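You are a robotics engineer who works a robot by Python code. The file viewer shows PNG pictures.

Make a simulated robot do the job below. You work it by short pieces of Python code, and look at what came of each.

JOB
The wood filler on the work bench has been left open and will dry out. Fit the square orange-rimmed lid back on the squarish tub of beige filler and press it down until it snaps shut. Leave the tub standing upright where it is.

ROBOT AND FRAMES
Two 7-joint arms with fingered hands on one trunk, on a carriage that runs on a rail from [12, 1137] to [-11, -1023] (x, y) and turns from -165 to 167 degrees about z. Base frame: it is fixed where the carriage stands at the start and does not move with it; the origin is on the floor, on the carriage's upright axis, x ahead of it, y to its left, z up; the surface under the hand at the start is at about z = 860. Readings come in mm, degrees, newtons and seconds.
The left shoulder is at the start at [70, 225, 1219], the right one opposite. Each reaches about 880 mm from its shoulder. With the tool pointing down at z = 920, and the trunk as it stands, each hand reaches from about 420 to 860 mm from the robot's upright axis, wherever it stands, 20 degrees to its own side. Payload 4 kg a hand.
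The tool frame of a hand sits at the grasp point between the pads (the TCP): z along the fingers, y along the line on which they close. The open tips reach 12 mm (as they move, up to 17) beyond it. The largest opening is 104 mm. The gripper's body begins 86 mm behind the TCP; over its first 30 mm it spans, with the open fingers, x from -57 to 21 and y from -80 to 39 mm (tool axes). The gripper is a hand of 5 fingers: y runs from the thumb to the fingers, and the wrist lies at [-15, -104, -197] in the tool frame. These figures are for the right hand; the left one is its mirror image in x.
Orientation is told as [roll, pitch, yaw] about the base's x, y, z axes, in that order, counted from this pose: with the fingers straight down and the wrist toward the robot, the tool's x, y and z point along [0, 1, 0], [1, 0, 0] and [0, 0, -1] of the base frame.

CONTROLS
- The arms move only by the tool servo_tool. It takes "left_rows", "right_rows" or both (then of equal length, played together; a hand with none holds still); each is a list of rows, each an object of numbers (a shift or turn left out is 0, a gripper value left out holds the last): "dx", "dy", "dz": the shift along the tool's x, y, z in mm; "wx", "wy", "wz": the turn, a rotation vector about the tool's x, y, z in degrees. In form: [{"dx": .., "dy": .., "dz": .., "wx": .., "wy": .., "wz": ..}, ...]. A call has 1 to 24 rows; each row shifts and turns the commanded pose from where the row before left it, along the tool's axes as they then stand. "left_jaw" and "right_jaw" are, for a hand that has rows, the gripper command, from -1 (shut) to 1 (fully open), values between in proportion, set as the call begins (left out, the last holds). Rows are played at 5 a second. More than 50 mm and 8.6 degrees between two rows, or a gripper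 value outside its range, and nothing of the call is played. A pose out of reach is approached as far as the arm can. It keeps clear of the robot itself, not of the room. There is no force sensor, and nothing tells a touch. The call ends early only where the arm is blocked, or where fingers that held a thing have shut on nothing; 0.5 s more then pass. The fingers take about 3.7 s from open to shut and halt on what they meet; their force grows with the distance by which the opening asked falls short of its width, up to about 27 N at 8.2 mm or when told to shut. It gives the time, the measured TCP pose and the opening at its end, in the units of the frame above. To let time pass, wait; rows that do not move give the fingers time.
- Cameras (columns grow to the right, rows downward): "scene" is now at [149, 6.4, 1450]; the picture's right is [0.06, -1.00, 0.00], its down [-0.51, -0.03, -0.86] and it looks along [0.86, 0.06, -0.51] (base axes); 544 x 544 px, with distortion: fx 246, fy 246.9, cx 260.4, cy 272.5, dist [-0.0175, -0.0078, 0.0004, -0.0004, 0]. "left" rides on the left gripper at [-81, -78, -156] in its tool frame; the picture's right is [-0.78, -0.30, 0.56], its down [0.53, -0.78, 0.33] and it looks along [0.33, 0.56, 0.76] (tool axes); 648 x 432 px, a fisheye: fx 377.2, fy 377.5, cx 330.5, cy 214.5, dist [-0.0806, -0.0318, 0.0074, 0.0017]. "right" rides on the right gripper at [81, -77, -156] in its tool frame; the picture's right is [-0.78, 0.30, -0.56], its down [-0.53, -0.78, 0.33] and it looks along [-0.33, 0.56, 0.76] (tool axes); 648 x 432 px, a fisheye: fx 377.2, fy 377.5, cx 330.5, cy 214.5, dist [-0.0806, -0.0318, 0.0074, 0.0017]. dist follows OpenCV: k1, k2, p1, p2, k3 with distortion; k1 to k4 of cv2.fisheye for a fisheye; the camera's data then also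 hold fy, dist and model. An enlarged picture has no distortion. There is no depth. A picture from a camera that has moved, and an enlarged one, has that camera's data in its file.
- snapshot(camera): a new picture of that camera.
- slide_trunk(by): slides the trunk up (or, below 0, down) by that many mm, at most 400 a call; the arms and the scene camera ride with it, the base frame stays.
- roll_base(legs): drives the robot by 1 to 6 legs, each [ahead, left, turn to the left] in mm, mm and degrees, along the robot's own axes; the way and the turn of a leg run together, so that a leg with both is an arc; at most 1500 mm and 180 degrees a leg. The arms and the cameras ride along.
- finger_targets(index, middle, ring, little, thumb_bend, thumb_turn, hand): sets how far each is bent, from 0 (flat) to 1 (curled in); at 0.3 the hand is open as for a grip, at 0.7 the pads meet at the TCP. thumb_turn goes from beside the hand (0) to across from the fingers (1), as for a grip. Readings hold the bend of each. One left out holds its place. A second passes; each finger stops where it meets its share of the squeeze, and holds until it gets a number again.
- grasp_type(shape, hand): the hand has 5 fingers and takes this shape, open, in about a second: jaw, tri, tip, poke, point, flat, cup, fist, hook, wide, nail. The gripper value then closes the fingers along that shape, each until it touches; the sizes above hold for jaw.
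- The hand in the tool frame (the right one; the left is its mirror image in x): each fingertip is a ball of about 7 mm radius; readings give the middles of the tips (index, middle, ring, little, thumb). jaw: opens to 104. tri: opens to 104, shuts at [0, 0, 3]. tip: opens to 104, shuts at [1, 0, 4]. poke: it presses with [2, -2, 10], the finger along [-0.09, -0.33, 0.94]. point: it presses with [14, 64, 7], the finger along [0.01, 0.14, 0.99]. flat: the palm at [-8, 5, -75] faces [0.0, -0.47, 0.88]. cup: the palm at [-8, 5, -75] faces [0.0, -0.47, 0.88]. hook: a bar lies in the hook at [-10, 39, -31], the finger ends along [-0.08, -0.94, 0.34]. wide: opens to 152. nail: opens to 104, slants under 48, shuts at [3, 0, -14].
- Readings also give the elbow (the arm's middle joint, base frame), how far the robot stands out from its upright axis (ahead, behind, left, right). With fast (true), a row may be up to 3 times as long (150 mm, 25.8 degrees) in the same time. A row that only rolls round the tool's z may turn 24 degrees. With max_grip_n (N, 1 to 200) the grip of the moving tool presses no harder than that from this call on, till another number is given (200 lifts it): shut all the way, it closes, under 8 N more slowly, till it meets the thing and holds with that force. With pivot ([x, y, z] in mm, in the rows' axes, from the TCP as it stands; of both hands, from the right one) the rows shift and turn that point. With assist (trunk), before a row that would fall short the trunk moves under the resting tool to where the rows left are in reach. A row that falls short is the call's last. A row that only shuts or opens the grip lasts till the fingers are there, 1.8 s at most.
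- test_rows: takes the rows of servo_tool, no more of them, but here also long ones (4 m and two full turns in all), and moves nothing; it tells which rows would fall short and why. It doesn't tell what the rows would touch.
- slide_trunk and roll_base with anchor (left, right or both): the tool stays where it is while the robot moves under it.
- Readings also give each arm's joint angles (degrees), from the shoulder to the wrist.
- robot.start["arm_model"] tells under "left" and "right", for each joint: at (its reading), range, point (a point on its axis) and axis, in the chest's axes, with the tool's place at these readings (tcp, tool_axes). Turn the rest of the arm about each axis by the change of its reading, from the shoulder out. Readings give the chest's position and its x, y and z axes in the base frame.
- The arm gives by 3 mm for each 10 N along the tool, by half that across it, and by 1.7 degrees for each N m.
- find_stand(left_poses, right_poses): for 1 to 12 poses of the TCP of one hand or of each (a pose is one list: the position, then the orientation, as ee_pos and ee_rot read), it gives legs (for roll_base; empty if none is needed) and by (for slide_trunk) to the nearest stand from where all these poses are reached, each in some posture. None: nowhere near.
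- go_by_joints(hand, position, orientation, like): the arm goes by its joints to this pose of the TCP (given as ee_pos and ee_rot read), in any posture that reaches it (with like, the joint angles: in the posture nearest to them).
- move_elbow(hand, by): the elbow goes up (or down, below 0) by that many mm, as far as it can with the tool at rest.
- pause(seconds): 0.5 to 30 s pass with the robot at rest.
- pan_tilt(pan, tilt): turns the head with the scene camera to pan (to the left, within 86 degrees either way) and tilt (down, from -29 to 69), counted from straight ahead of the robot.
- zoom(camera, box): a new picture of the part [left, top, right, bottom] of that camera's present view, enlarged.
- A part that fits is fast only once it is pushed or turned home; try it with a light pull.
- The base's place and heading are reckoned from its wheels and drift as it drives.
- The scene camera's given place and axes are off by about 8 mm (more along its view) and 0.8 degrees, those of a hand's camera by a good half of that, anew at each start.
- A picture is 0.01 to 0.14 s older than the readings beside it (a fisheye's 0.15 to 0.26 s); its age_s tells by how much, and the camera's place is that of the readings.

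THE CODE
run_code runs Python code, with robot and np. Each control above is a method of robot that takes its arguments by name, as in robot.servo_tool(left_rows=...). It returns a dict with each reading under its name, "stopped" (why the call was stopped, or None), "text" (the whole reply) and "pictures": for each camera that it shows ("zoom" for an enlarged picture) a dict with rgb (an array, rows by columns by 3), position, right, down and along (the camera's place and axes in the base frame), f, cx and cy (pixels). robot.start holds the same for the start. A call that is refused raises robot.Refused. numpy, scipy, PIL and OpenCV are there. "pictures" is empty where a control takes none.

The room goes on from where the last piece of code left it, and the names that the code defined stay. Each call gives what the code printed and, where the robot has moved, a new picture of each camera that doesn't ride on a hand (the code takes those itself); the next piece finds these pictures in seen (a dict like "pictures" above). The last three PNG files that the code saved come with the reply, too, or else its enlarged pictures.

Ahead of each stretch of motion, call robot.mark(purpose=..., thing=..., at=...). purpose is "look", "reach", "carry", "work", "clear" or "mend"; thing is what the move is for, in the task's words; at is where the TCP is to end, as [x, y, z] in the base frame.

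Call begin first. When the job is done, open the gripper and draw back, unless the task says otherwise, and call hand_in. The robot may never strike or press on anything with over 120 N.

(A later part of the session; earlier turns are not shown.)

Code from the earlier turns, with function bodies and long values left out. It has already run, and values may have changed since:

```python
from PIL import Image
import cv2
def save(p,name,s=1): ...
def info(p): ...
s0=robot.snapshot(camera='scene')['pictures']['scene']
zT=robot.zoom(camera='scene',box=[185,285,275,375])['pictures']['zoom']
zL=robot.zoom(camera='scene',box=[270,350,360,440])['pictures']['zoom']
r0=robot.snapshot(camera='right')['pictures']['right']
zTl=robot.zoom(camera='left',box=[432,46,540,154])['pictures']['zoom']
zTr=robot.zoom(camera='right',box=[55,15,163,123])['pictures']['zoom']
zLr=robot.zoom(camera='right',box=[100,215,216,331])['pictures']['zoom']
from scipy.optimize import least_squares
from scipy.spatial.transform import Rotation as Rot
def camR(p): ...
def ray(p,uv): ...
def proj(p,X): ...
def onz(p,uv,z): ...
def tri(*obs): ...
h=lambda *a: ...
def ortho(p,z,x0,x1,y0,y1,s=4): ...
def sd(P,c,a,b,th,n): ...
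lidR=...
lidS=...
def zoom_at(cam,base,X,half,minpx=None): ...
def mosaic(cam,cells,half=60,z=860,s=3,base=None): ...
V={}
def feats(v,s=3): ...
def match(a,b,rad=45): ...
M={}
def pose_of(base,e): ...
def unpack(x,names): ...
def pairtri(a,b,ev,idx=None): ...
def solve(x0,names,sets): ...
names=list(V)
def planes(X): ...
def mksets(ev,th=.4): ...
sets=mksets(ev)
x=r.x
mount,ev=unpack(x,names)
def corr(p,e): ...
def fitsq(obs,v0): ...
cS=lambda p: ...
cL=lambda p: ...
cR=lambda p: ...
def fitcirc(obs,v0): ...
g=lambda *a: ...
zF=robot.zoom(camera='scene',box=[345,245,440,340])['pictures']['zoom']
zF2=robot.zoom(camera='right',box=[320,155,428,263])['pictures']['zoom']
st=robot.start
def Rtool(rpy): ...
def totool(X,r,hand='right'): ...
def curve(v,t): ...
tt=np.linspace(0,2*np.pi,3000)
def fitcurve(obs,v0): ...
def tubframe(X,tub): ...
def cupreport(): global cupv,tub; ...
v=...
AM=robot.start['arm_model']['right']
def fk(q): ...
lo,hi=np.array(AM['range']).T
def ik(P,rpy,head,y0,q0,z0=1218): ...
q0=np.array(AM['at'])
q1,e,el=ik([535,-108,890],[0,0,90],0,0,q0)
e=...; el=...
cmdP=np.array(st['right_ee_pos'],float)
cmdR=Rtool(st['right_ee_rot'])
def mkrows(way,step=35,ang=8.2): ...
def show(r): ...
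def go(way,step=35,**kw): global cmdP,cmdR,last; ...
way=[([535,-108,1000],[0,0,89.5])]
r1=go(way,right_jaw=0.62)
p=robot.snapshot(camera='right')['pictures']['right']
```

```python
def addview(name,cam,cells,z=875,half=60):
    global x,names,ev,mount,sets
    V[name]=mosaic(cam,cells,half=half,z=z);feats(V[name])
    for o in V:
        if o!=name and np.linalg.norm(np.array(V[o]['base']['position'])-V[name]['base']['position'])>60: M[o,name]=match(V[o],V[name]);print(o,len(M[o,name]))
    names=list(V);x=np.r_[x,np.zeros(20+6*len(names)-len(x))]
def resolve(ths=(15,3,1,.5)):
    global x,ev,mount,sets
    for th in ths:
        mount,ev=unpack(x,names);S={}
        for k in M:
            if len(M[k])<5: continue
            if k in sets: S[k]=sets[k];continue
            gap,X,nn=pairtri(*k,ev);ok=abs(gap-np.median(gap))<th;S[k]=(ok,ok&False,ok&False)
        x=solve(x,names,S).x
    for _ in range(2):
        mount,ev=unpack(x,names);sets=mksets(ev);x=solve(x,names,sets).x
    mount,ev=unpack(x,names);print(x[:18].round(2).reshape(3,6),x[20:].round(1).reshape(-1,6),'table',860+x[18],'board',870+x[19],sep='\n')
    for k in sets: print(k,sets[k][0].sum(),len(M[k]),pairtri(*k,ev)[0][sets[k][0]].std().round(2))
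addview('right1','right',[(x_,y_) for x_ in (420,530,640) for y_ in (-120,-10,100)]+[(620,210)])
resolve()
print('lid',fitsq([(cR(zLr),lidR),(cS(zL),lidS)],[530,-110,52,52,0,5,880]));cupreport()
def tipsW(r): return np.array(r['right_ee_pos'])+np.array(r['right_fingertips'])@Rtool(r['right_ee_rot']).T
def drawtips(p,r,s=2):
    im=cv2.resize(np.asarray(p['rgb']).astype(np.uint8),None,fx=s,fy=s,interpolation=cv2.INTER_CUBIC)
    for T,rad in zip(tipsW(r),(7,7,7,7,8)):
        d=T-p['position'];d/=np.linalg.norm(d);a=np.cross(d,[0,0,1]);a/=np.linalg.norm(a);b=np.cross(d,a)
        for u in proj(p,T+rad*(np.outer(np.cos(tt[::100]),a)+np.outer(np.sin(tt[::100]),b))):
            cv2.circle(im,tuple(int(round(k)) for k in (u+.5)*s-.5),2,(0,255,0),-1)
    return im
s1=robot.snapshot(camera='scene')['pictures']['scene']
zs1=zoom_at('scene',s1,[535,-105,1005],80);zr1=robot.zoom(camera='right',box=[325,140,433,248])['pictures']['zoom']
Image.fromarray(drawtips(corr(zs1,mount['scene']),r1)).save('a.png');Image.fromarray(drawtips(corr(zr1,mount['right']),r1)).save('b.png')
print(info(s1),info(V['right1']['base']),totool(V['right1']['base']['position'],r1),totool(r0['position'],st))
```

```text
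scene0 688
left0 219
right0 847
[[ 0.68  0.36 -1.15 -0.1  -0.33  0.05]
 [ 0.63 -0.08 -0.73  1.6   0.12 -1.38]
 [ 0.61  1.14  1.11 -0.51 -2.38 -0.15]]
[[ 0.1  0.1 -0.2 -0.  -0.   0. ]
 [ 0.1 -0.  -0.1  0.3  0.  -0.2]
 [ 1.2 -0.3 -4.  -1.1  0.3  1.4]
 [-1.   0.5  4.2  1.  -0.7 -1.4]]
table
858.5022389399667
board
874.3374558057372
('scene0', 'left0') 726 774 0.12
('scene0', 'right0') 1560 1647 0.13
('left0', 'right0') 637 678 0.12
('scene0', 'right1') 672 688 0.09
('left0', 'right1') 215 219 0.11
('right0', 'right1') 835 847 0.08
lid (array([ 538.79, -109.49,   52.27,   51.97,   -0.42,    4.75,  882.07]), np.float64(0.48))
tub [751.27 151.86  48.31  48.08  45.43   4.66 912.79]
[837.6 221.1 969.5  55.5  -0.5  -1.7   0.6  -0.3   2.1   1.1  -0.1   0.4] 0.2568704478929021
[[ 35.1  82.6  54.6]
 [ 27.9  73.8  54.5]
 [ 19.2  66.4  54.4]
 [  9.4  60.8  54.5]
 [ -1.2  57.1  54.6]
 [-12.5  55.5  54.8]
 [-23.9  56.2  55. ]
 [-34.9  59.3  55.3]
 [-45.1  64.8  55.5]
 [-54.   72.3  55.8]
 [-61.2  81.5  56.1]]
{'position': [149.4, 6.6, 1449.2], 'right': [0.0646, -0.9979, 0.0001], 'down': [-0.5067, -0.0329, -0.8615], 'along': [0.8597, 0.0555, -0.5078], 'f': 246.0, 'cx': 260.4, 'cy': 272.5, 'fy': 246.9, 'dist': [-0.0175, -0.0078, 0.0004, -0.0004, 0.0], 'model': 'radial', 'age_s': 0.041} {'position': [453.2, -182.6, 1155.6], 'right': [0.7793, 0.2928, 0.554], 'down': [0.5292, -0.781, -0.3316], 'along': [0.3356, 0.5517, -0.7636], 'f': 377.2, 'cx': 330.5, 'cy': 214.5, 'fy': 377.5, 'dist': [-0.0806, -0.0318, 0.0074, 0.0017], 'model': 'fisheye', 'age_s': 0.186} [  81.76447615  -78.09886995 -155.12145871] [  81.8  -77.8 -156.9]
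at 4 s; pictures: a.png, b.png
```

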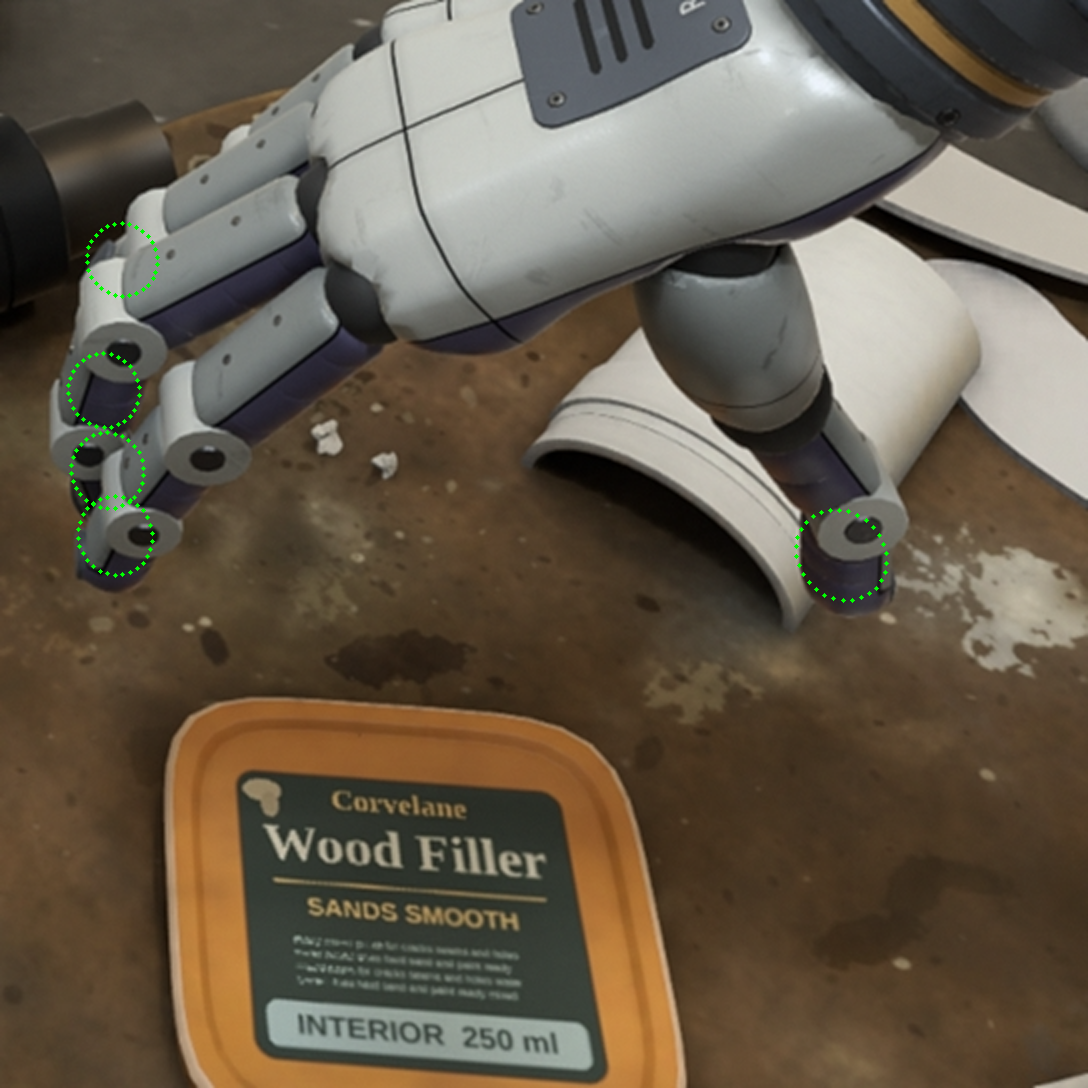

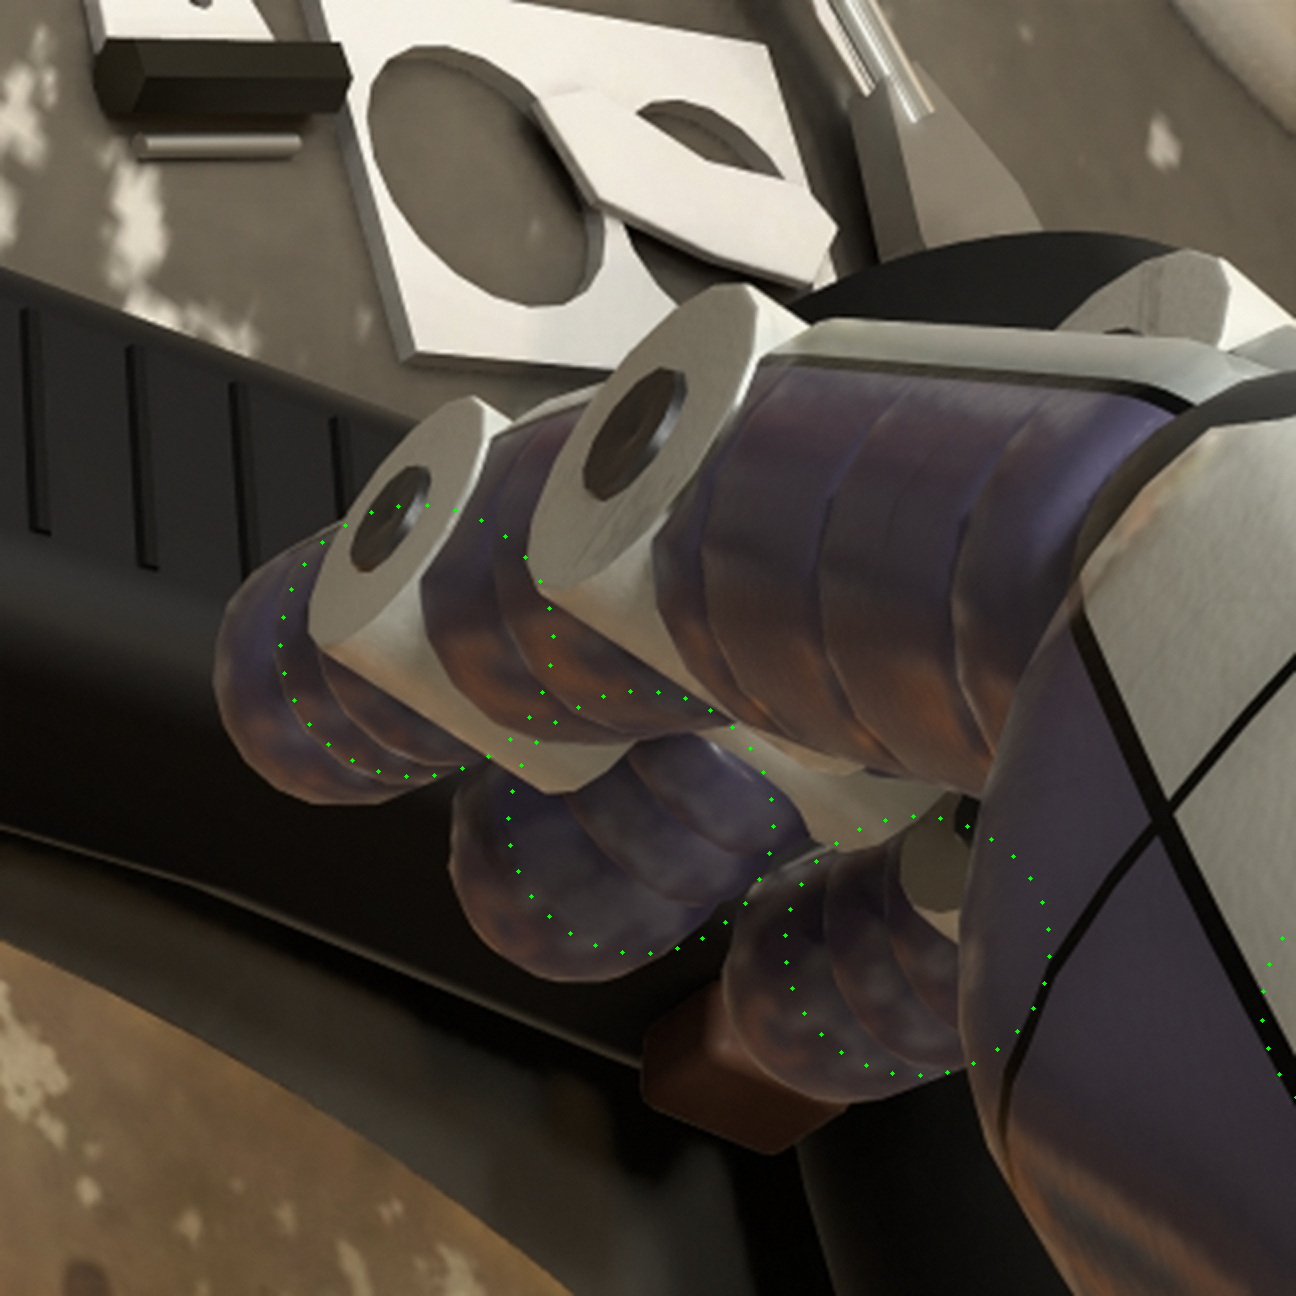

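```python
PV=np.r_[[np.radians(.2)]*3,1,1,1]
Tc_R=camR(dict(right=(camR(r0).T@Rtool(st['right_ee_rot']))[0]+(camR(V['right1']['base']).T@Rtool(r1['right_ee_rot']))[0],down=(camR(r0).T@Rtool(st['right_ee_rot']))[1]+(camR(V['right1']['base']).T@Rtool(r1['right_ee_rot']))[1],along=(camR(r0).T@Rtool(st['right_ee_rot']))[2]+(camR(V['right1']['base']).T@Rtool(r1['right_ee_rot']))[2]))
Tc_p=np.array([81.3,-77.4,-156.])
def truetool(n,ev,mount):
    R,o=pose_of(V[n]['base'],ev[n]-mount['right']);Rt=R@Tc_R.T;return Rt,o-Rt@Tc_p
TIP=[('right0',st,0,'scene0',zF,h(290,455)),('right0',st,1,'scene0',zF,h(392,462)),('right0',st,2,'scene0',zF,h(497,445)),
('right0',st,0,'right0',zF2,g(205,515)),('right0',st,1,'right0',zF2,g(385,645)),('right0',st,2,'right0',zF2,g(597,740)),
('right1',r1,0,'scene0',zs1,h(115,553)),('right1',r1,4,'scene0',zs1,h(848,570)),
('right1',r1,0,'right1',zr1,h(348,670)),('right1',r1,1,'right1',zr1,h(583,850)),('right1',r1,2,'right1',zr1,h(855,972))]
def tipres(ev,mount):
    o=[]
    for n,r,i,cv,p,uv in TIP:
        Rt,pt=truetool(n,ev,mount);X=pt+Rt@np.array(r['right_fingertips'][i])
        R,c=pose_of(V[cv]['base'],ev[cv]);d=R@(camR(p).T@ray(p,uv)[0]);o.append(np.cross(X-c,d))
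    return np.array(o)
def solve(x0,names,sets):
    def res(x):
        mount,ev=unpack(x,names);r=[x[:18],[x[18]/3],x[20:],tipres(ev,mount).ravel()/.7]
        for k,(ok,tb,bd) in sets.items():
            gap,X,nn=pairtri(*k,ev); w=min(1,np.sqrt(150/max(ok.sum(),1)))/.15
            r+=[gap[ok]*w,(X[tb,2]-860-x[18])*nn[tb]*w,(X[bd,2]-870-x[19])*nn[bd]*w]
        return np.concatenate(r+[[x[19]/50]])
    return least_squares(res,x0,loss='linear')
x[20:]*=np.tile([.35,.35,.35,.6,.6,.6],len(names))
resolve(ths=(1,));print(np.linalg.norm(tipres(ev,mount),axis=1).round(1))
lid=fitsq([(cR(zLr),lidR),(cS(zL),lidS)],[530,-110,52,52,0,5,880])[0];print('lid',lid);cupreport()
def rpy(R): return Rot.from_matrix(R@np.array([[0,1,0],[1,0,0],[0,0,-1.]])).as_euler('xyz',degrees=True)
for n,r in (('right0',st),('right1',r1)):
    Rt,pt=truetool(n,ev,mount);print(pt.round(1),rpy(Rt).round(2),r['right_ee_pos'],r['right_ee_rot'])
k=('right0','right1');gap,X,nn=pairtri(*k,ev);print(planes(X[sets[k][0]]))
```

```text
[[ 0.59  0.39 -0.96  0.01 -0.63  0.37]
 [ 0.56 -0.02 -0.49  1.74 -0.56 -1.54]
 [ 0.6   1.28  1.2   0.02 -2.69 -0.23]]
[[ 0.2  0.2 -0.4  0.  -0.1  0. ]
 [ 0.3 -0.  -0.3  0.5 -0.2 -0.3]
 [ 0.3 -0.3 -1.4 -1.9  0.1  1.3]
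 [-0.5  0.   1.5  0.8 -0.2 -1.5]]
table
862.8845630816694
board
878.6039853061806
('scene0', 'left0') 727 774 0.12
('scene0', 'right0') 1561 1647 0.13
('left0', 'right0') 638 678 0.12
('scene0', 'right1') 673 688 0.09
('left0', 'right1') 215 219 0.11
('right0', 'right1') 835 847 0.08
[0.3 1.8 0.8 1.8 1.1 0.8 0.9 0.4 0.5 0.3 0.3]
lid [ 538.97 -109.34   51.89   51.6    -0.48    4.75  886.27]
tub [750.12 149.92  47.96  47.73  45.38   4.66 916.77]
[835.5 218.7 973.1  55.   -0.7  -1.6   0.4  -0.3   2.2   0.9   0.3   0.3] 0.2512444839136259
[[ 35.2  81.8  54.6]
 [ 28.   73.   54.5]
 [ 19.4  65.6  54.5]
 [  9.7  60.1  54.5]
 [ -0.9  56.4  54.5]
 [-12.1  55.   54.5]
 [-23.4  55.7  54.6]
 [-34.3  58.8  54.8]
 [-44.5  64.2  55. ]
 [-53.4  71.5  55.3]
 [-60.6  80.6  55.6]]
[ 489.  -180.2 1208.2] [-0.11  0.08  0.28] [489.1, -181.8, 1209.3] [0.0, 0.0, 0.0]
[ 534.7 -106.7 1000.8] [ 0.25  0.08 89.38] [535.1, -105.2, 1000.2] [0.1, 0.1, 89.7]
[(np.int64(432), array([ -0.0023,  -0.0051, 885.5414]), array([ 535.7, -108.1,  886.2])), (np.int64(243), array([  0.0021,  -0.0017, 878.6454]), array([607.1, -25.3, 878.7])), (np.int64(136), array([ -0.0019,   0.0015, 862.4709]), array([521.8, 125.2, 862.8]))]
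at 4 s; pictures: none, as the robot has not moved
```

```python
r2=go([([538.5,-110,935],[0,0,89.5],25),([538.5,-110,906],[0,0,89.5],15)])
addview('right2','right',[(470,-110),(540,-110),(540,-20),(450,-10),(520,80)],z=880,half=55);resolve(ths=(3,1,.5))
Rt,pt=truetool('right2',ev,mount);print(pt.round(1),rpy(Rt).round(2))
s2=robot.snapshot(camera='scene')['pictures']['scene']
zs2=zoom_at('scene',s2,[538,-108,900],78);zr2=robot.zoom(camera='right',box=[180,130,480,430])['pictures']['zoom']
rr=dict(right_ee_pos=pt,right_ee_rot=rpy(Rt),right_fingertips=r2['right_fingertips'])
Image.fromarray(drawtips(dict(zs2,**{k:cS(s0)[k] for k in('position','right','down','along')}),rr)).save('a.png');Image.fromarray(drawtips(corr(zr2,ev['right2']),rr)).save('b.png')
print(tipsW(rr).round(1));lid=fitsq([(cR(zLr),lidR),(cS(zL),lidS)],[530,-110,52,52,0,5,880])[0];print('lid',lid)
```

```text
stopped None | pos [536.6, -108.6, 907.1] rot [0.1, 0.2, 89.4] cmd [ 538.5 -110.   906. ] w 122.9 t 5.1
 tips [[5.6, 67.5, -3.6], [-11.7, 68.3, -1.6], [-27.9, 68.9, -6.0], [-43.0, 66.2, -26.7], [-0.1, -68.7, -4.4]] bend [0.25, 0.25, 0.24, 0.17, 0.0, 0.98]
 q [70.2, 41.6, -80.8, 90.0, 102.8, -59.8, -50.2] elbow [320.7, -434.7, 1131.9] base [-1.2, 0.1, 0.0] chest [0.1, 0.4, 1219.8]
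scene0 312
left0 1
right0 420
right1 490
[[ 0.6   0.48 -0.92 -0.22 -0.62  0.25]
 [ 0.62  0.02 -0.4   1.39 -0.39 -1.39]
 [ 0.59  1.14  1.07  0.05 -2.7  -0.37]]
[[ 0.2  0.2 -0.4 -0.  -0.1  0. ]
 [ 0.4  0.  -0.2  0.4 -0.1 -0.3]
 [ 0.1  0.  -0.9 -2.3 -0.1  1.7]
 [-0.6  0.3  2.   0.3 -0.2 -0.3]
 [ 0.3 -1.  -1.   0.5 -0.  -2. ]]
table
861.2373785633364
board
877.0191190056643
('scene0', 'left0') 727 774 0.12
('scene0', 'right0') 1560 1647 0.13
('left0', 'right0') 638 678 0.12
('scene0', 'right1') 672 688 0.09
('left0', 'right1') 215 219 0.11
('right0', 'right1') 836 847 0.08
('scene0', 'right2') 310 312 0.07
('right0', 'right2') 415 420 0.06
('right1', 'right2') 475 490 0.07
[ 537.4 -109.6  907.9] [ 0.14  0.15 89.58]
[[ 532.3  -42.1  911.3]
 [ 549.6  -41.4  909.3]
 [ 565.8  -40.9  913.7]
 [ 580.9  -43.7  934.3]
 [ 537.  -178.3  912.5]]
lid [ 539.3  -109.04   52.07   51.78   -0.53    4.75  884.67]
at 5 s; pictures: scene, a.png, b.png
```

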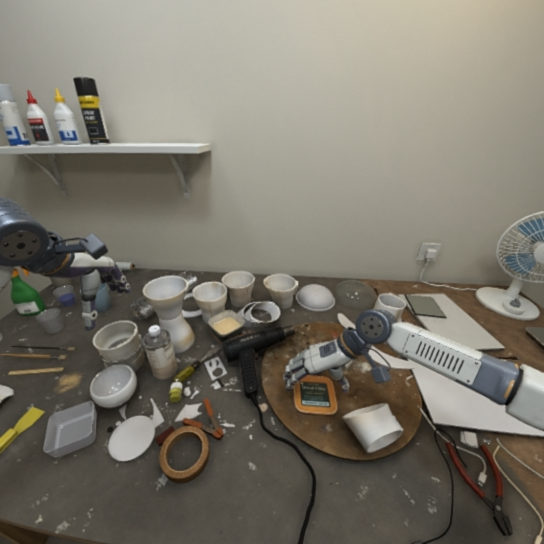

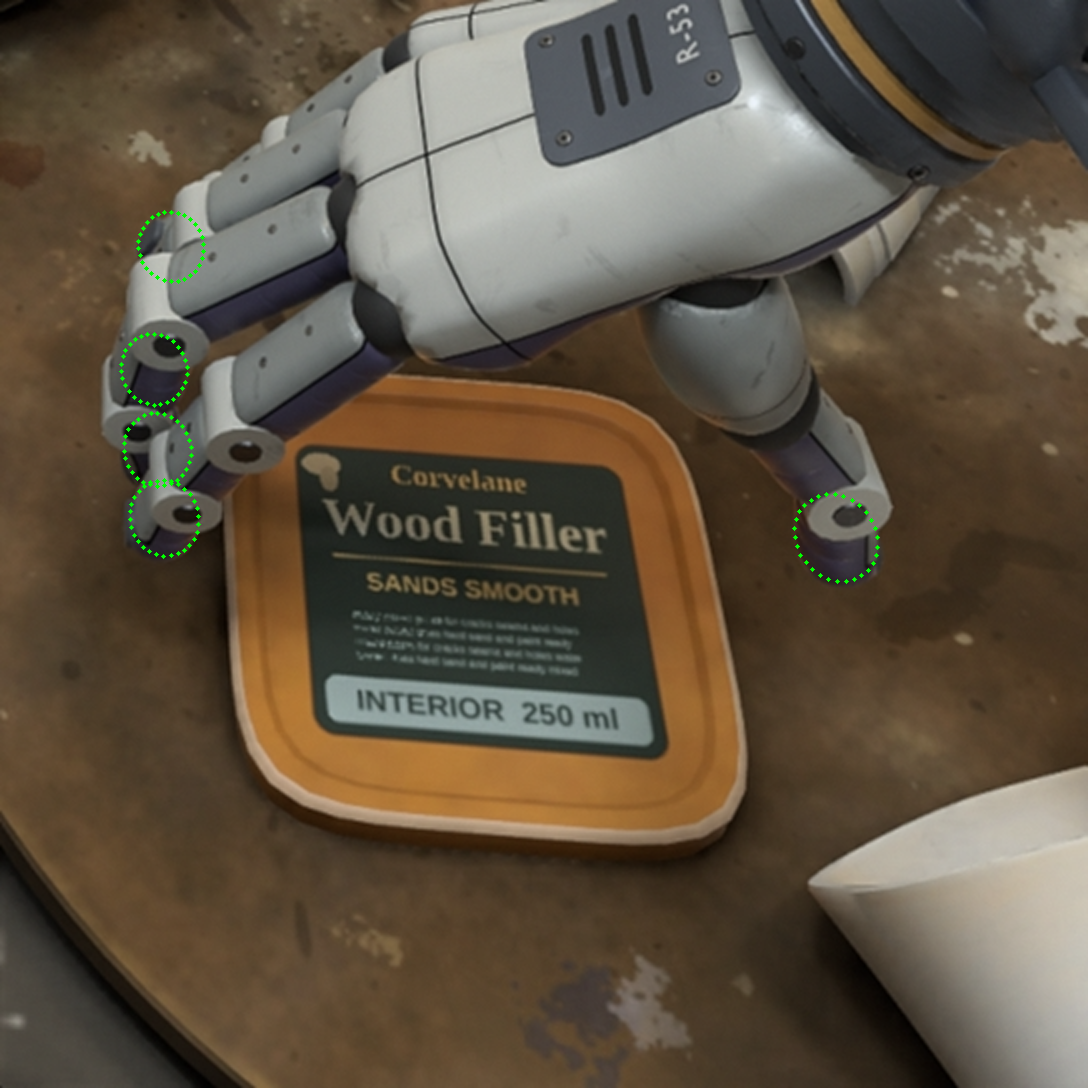

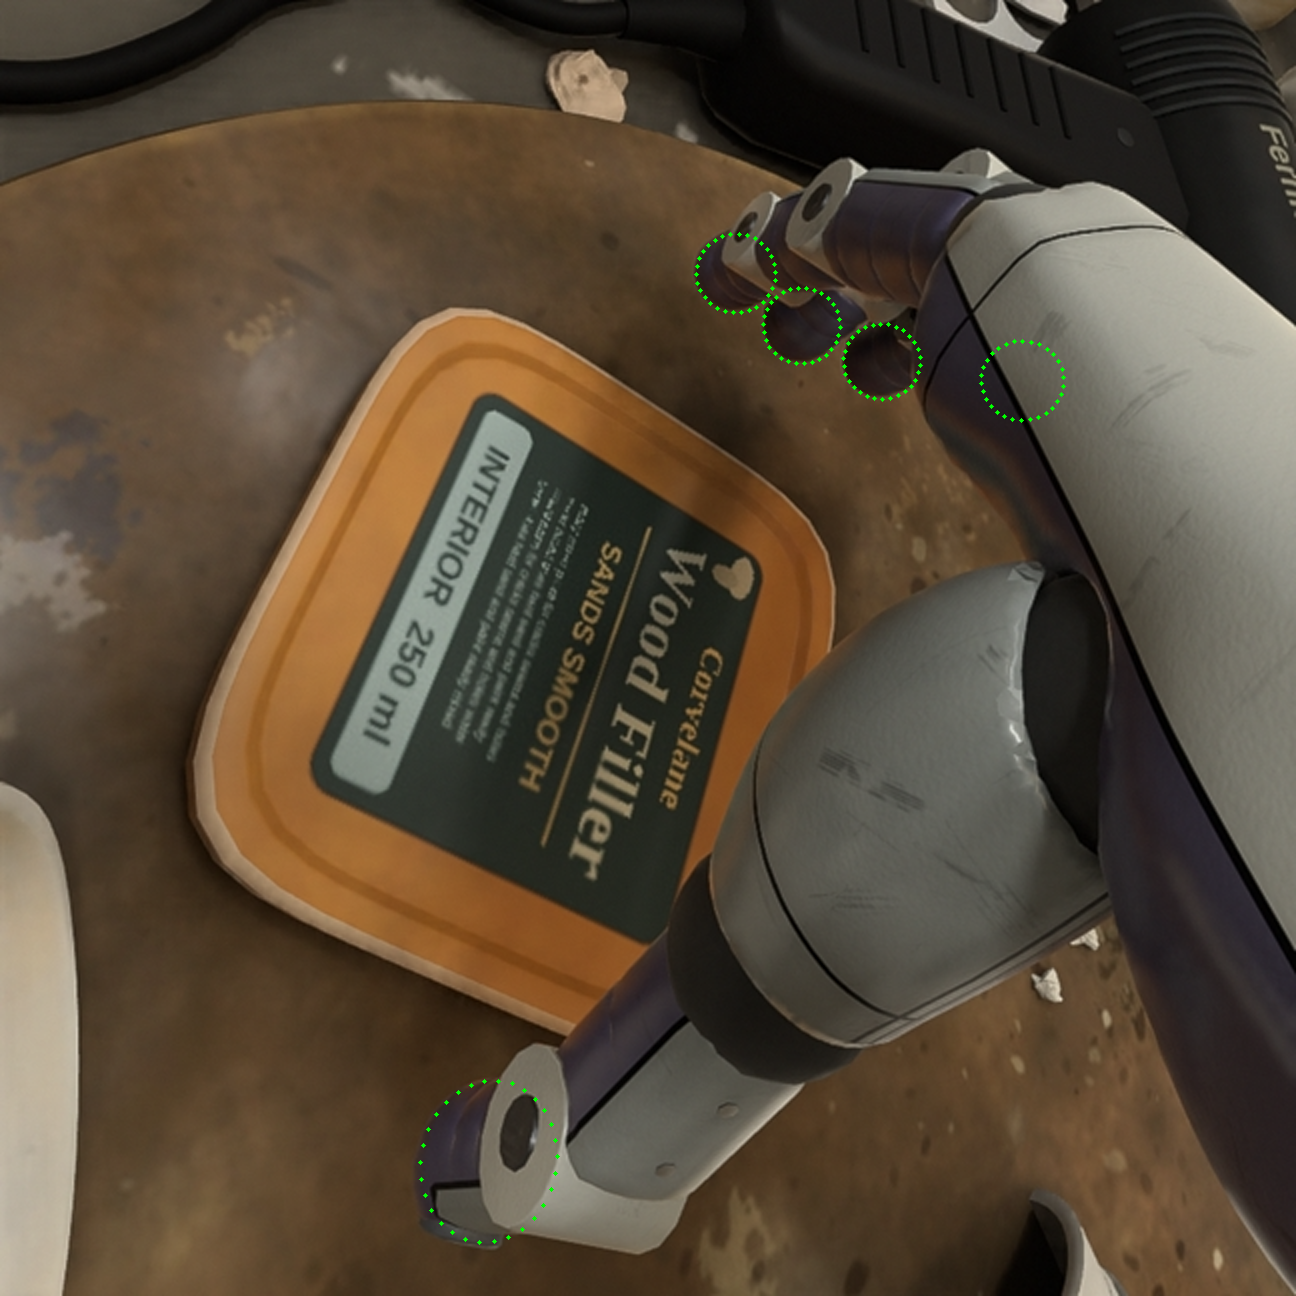

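```python
robot.mark(purpose='reach',thing='square orange-rimmed lid',at=[540,-109,886])
r3=go([([539.8,-109.4,885.6],[0,0,89.4],7)],max_grip_n=12)
r4=robot.finger_targets(index=0.345,middle=0.345,thumb_bend=0.345,hand='right');show(r4)
s2=robot.snapshot(camera='scene')['pictures']['scene']
zs3=zoom_at('scene',s2,[538,-108,890],78);zr3=robot.zoom(camera='right',box=[180,130,480,430])['pictures']['zoom']
save(zs3,'a.png',2);save(zr3,'b.png',2)
```

```text
stopped None | pos [537.6, -108.7, 887.2] rot [0.1, 0.1, 89.4] cmd [ 539.8 -109.4  885.6] w 122.9 t 6.0
 tips [[5.6, 67.5, -3.6], [-11.7, 68.3, -1.6], [-27.9, 68.9, -6.0], [-43.0, 66.2, -26.7], [-0.1, -68.7, -4.4]] bend [0.25, 0.25, 0.24, 0.17, 0.0, 0.98]
 q [68.1, 40.8, -81.0, 88.3, 102.1, -58.5, -51.9] elbow [321.5, -430.8, 1116.3] base [-1.2, 0.1, 0.0] chest [0.1, 0.5, 1219.8]
stopped None | pos [538.7, -108.7, 887.2] rot [0.1, 0.1, 89.4] cmd [ 539.8 -109.4  885.6] w 101.8 t 7.3
 tips [[6.7, 58.1, 3.3], [-11.3, 57.7, 3.6], [-27.9, 68.9, -6.0], [-43.0, 66.2, -26.7], [-1.8, -58.5, 2.2]] bend [0.3, 0.31, 0.24, 0.17, 0.35, 0.99]
 q [68.2, 40.9, -80.9, 88.4, 102.2, -58.4, -51.9] elbow [322.7, -434.1, 1119.5] base [-1.2, 0.1, 0.0] chest [-0.4, 0.7, 1219.8]
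at 7 s; pictures: scene, a.png, b.png
```

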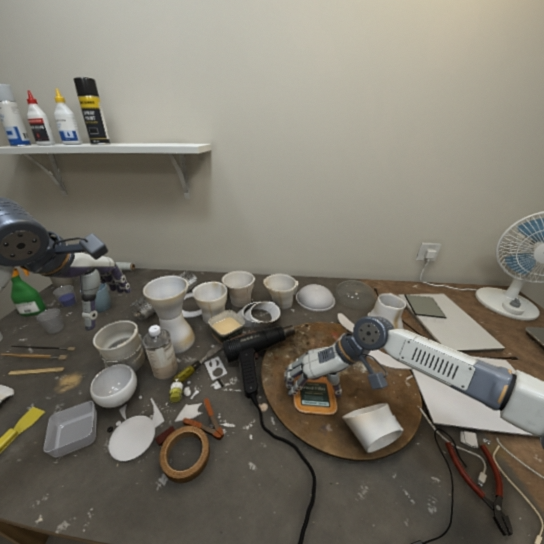

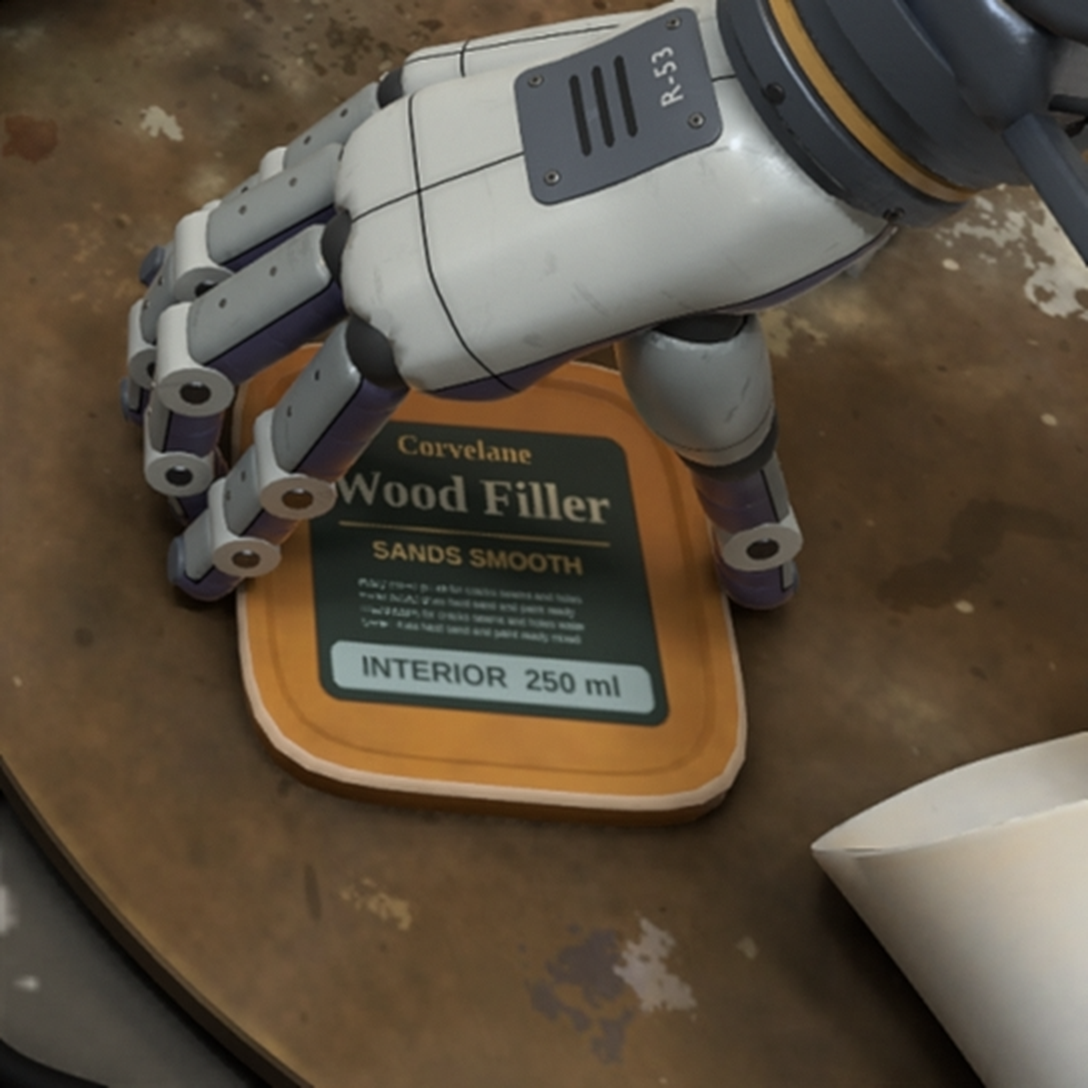

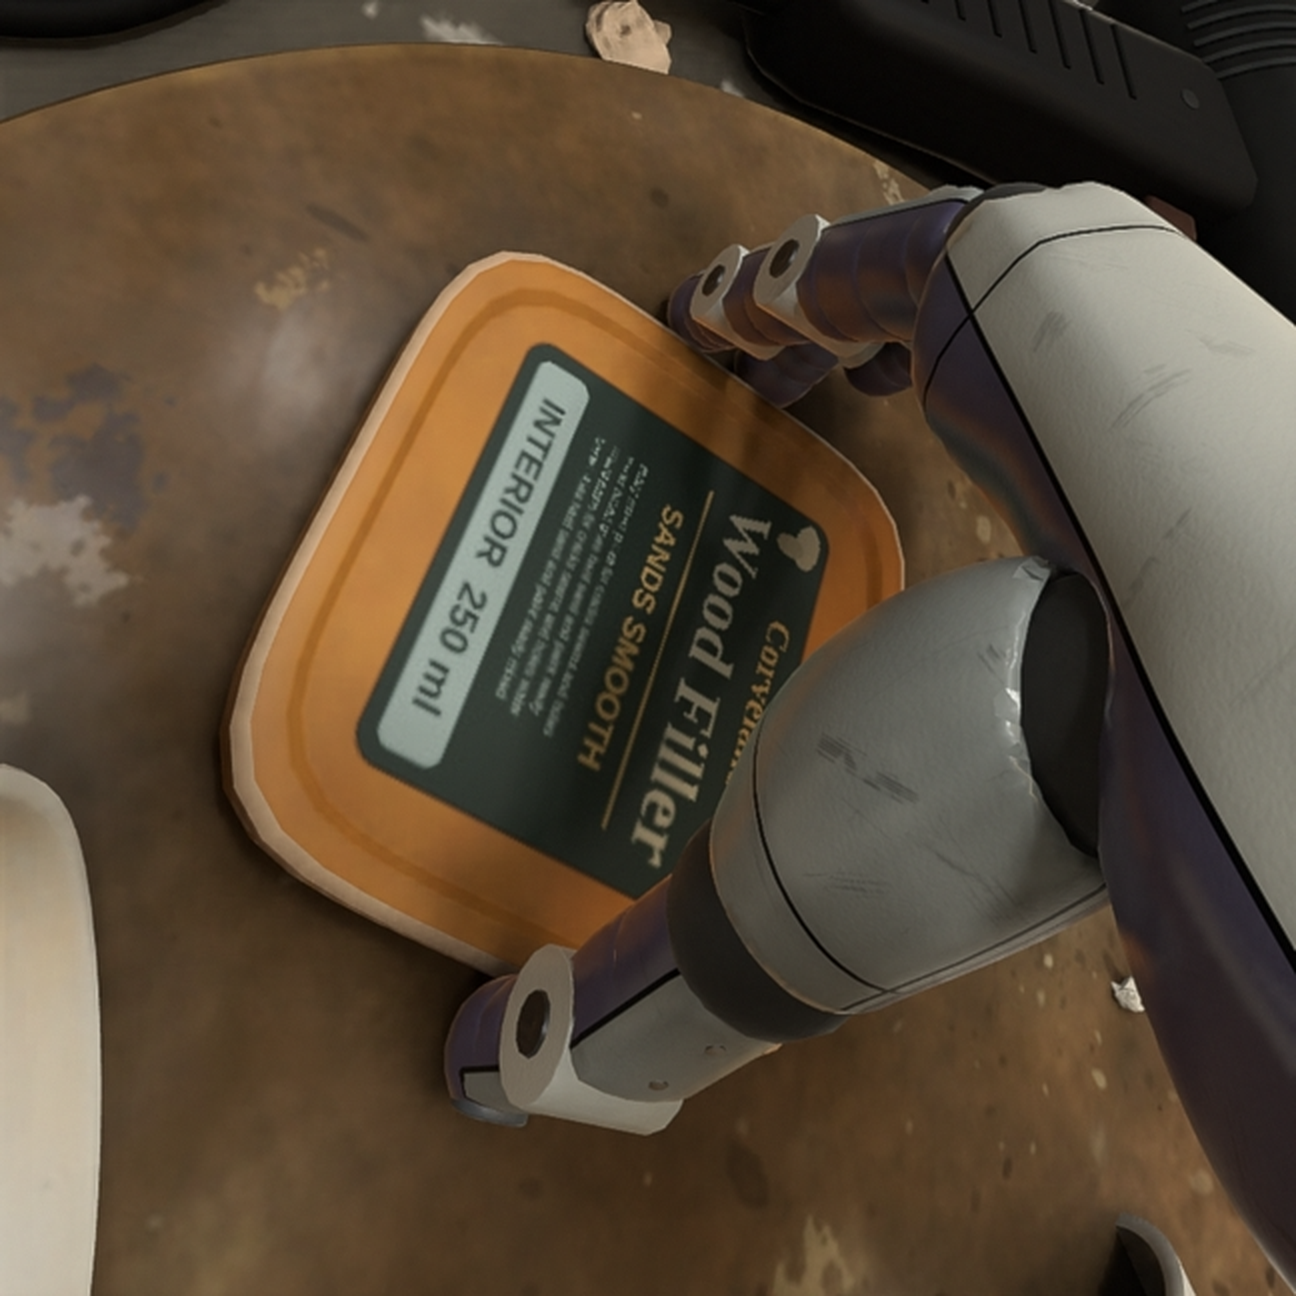

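```python
robot.mark(purpose='carry',thing='square orange-rimmed lid',at=[540,-109,945])
r5=go([([539.8,-109.4,897],[0,0,89.4],6),([539.8,-109.4,945],[0,0,89.4],16)])
s2=robot.snapshot(camera='scene')['pictures']['scene']
zs4=zoom_at('scene',s2,[538,-108,935],85);zr4=robot.zoom(camera='right',box=[180,130,480,430])['pictures']['zoom']
save(zs4,'a.png',2);save(zr4,'b.png',2)
```

```text
stopped None | pos [538.3, -109.9, 945.2] rot [0.0, 0.2, 89.3] cmd [ 539.8 -109.4  945. ] w 101.0 t 8.7
 tips [[5.9, 57.2, 4.1], [-10.9, 57.2, 4.3], [-27.9, 68.9, -6.0], [-43.0, 66.2, -26.7], [-2.0, -58.8, 2.7]] bend [0.31, 0.31, 0.24, 0.17, 0.35, 0.98]
 q [74.1, 42.4, -79.9, 91.8, 104.5, -62.7, -47.5] elbow [323.1, -440.1, 1149.2] base [-1.2, 0.1, 0.0] chest [-0.4, -0.7, 1217.9]
at 9 s; pictures: scene, a.png, b.png
```

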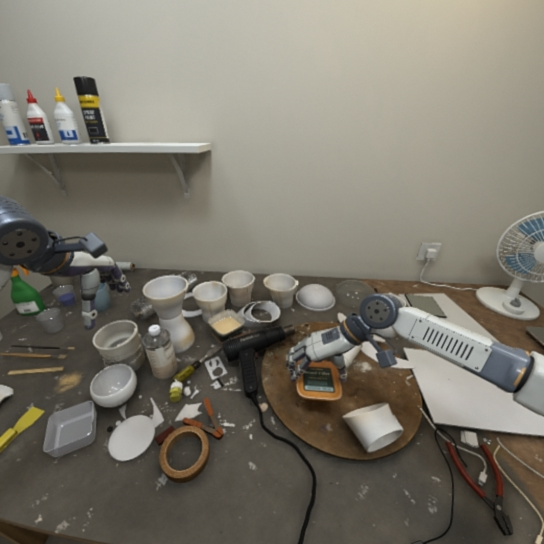

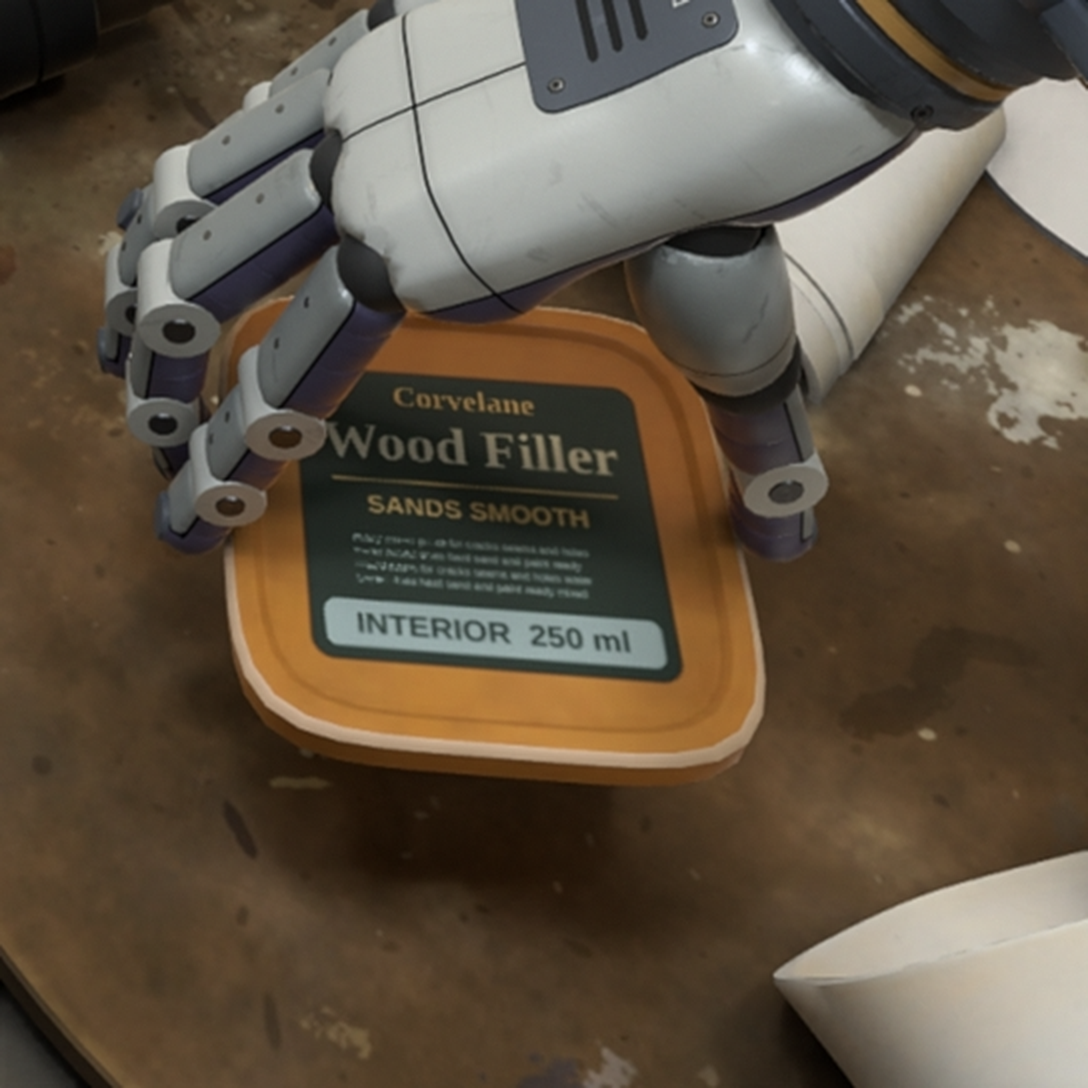

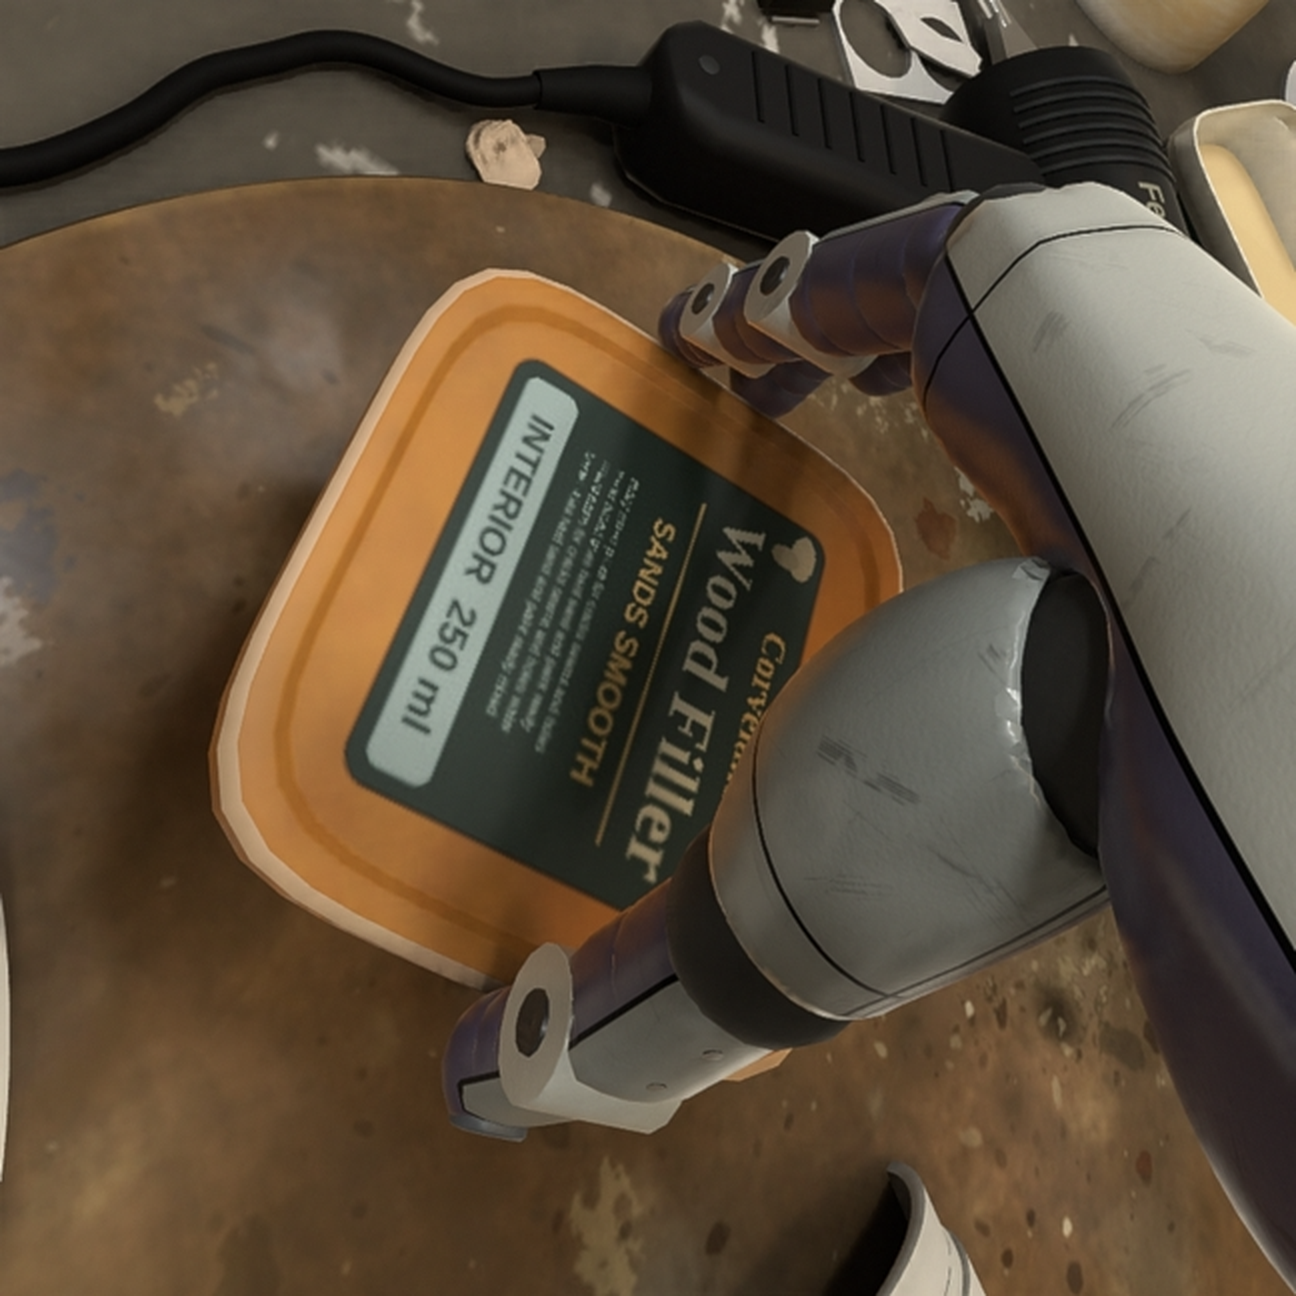

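```python
robot.mark(purpose='look',thing='room beside the work bench, before turning',at=[540,-109,945])
r=robot.pan_tilt(pan=80,tilt=38);show(r)
p=robot.snapshot(camera='scene')['pictures']['scene'];save(p,'a.png',2)
```

```text
stopped None | pos [538.2, -110.0, 944.7] rot [0.1, 0.1, 89.3] cmd [ 539.8 -109.4  945. ] w 101.0 t 10.6
 tips [[5.9, 57.2, 4.1], [-10.9, 57.2, 4.3], [-27.9, 68.9, -6.0], [-43.0, 66.2, -26.7], [-2.0, -58.8, 2.7]] bend [0.31, 0.31, 0.24, 0.17, 0.35, 0.98]
 q [74.0, 42.3, -79.9, 91.8, 104.6, -62.7, -47.5] elbow [326.4, -440.3, 1149.1] base [-1.2, 0.1, 0.0] chest [-0.4, -0.9, 1217.9]
at 11 s; pictures: scene, a.png
```

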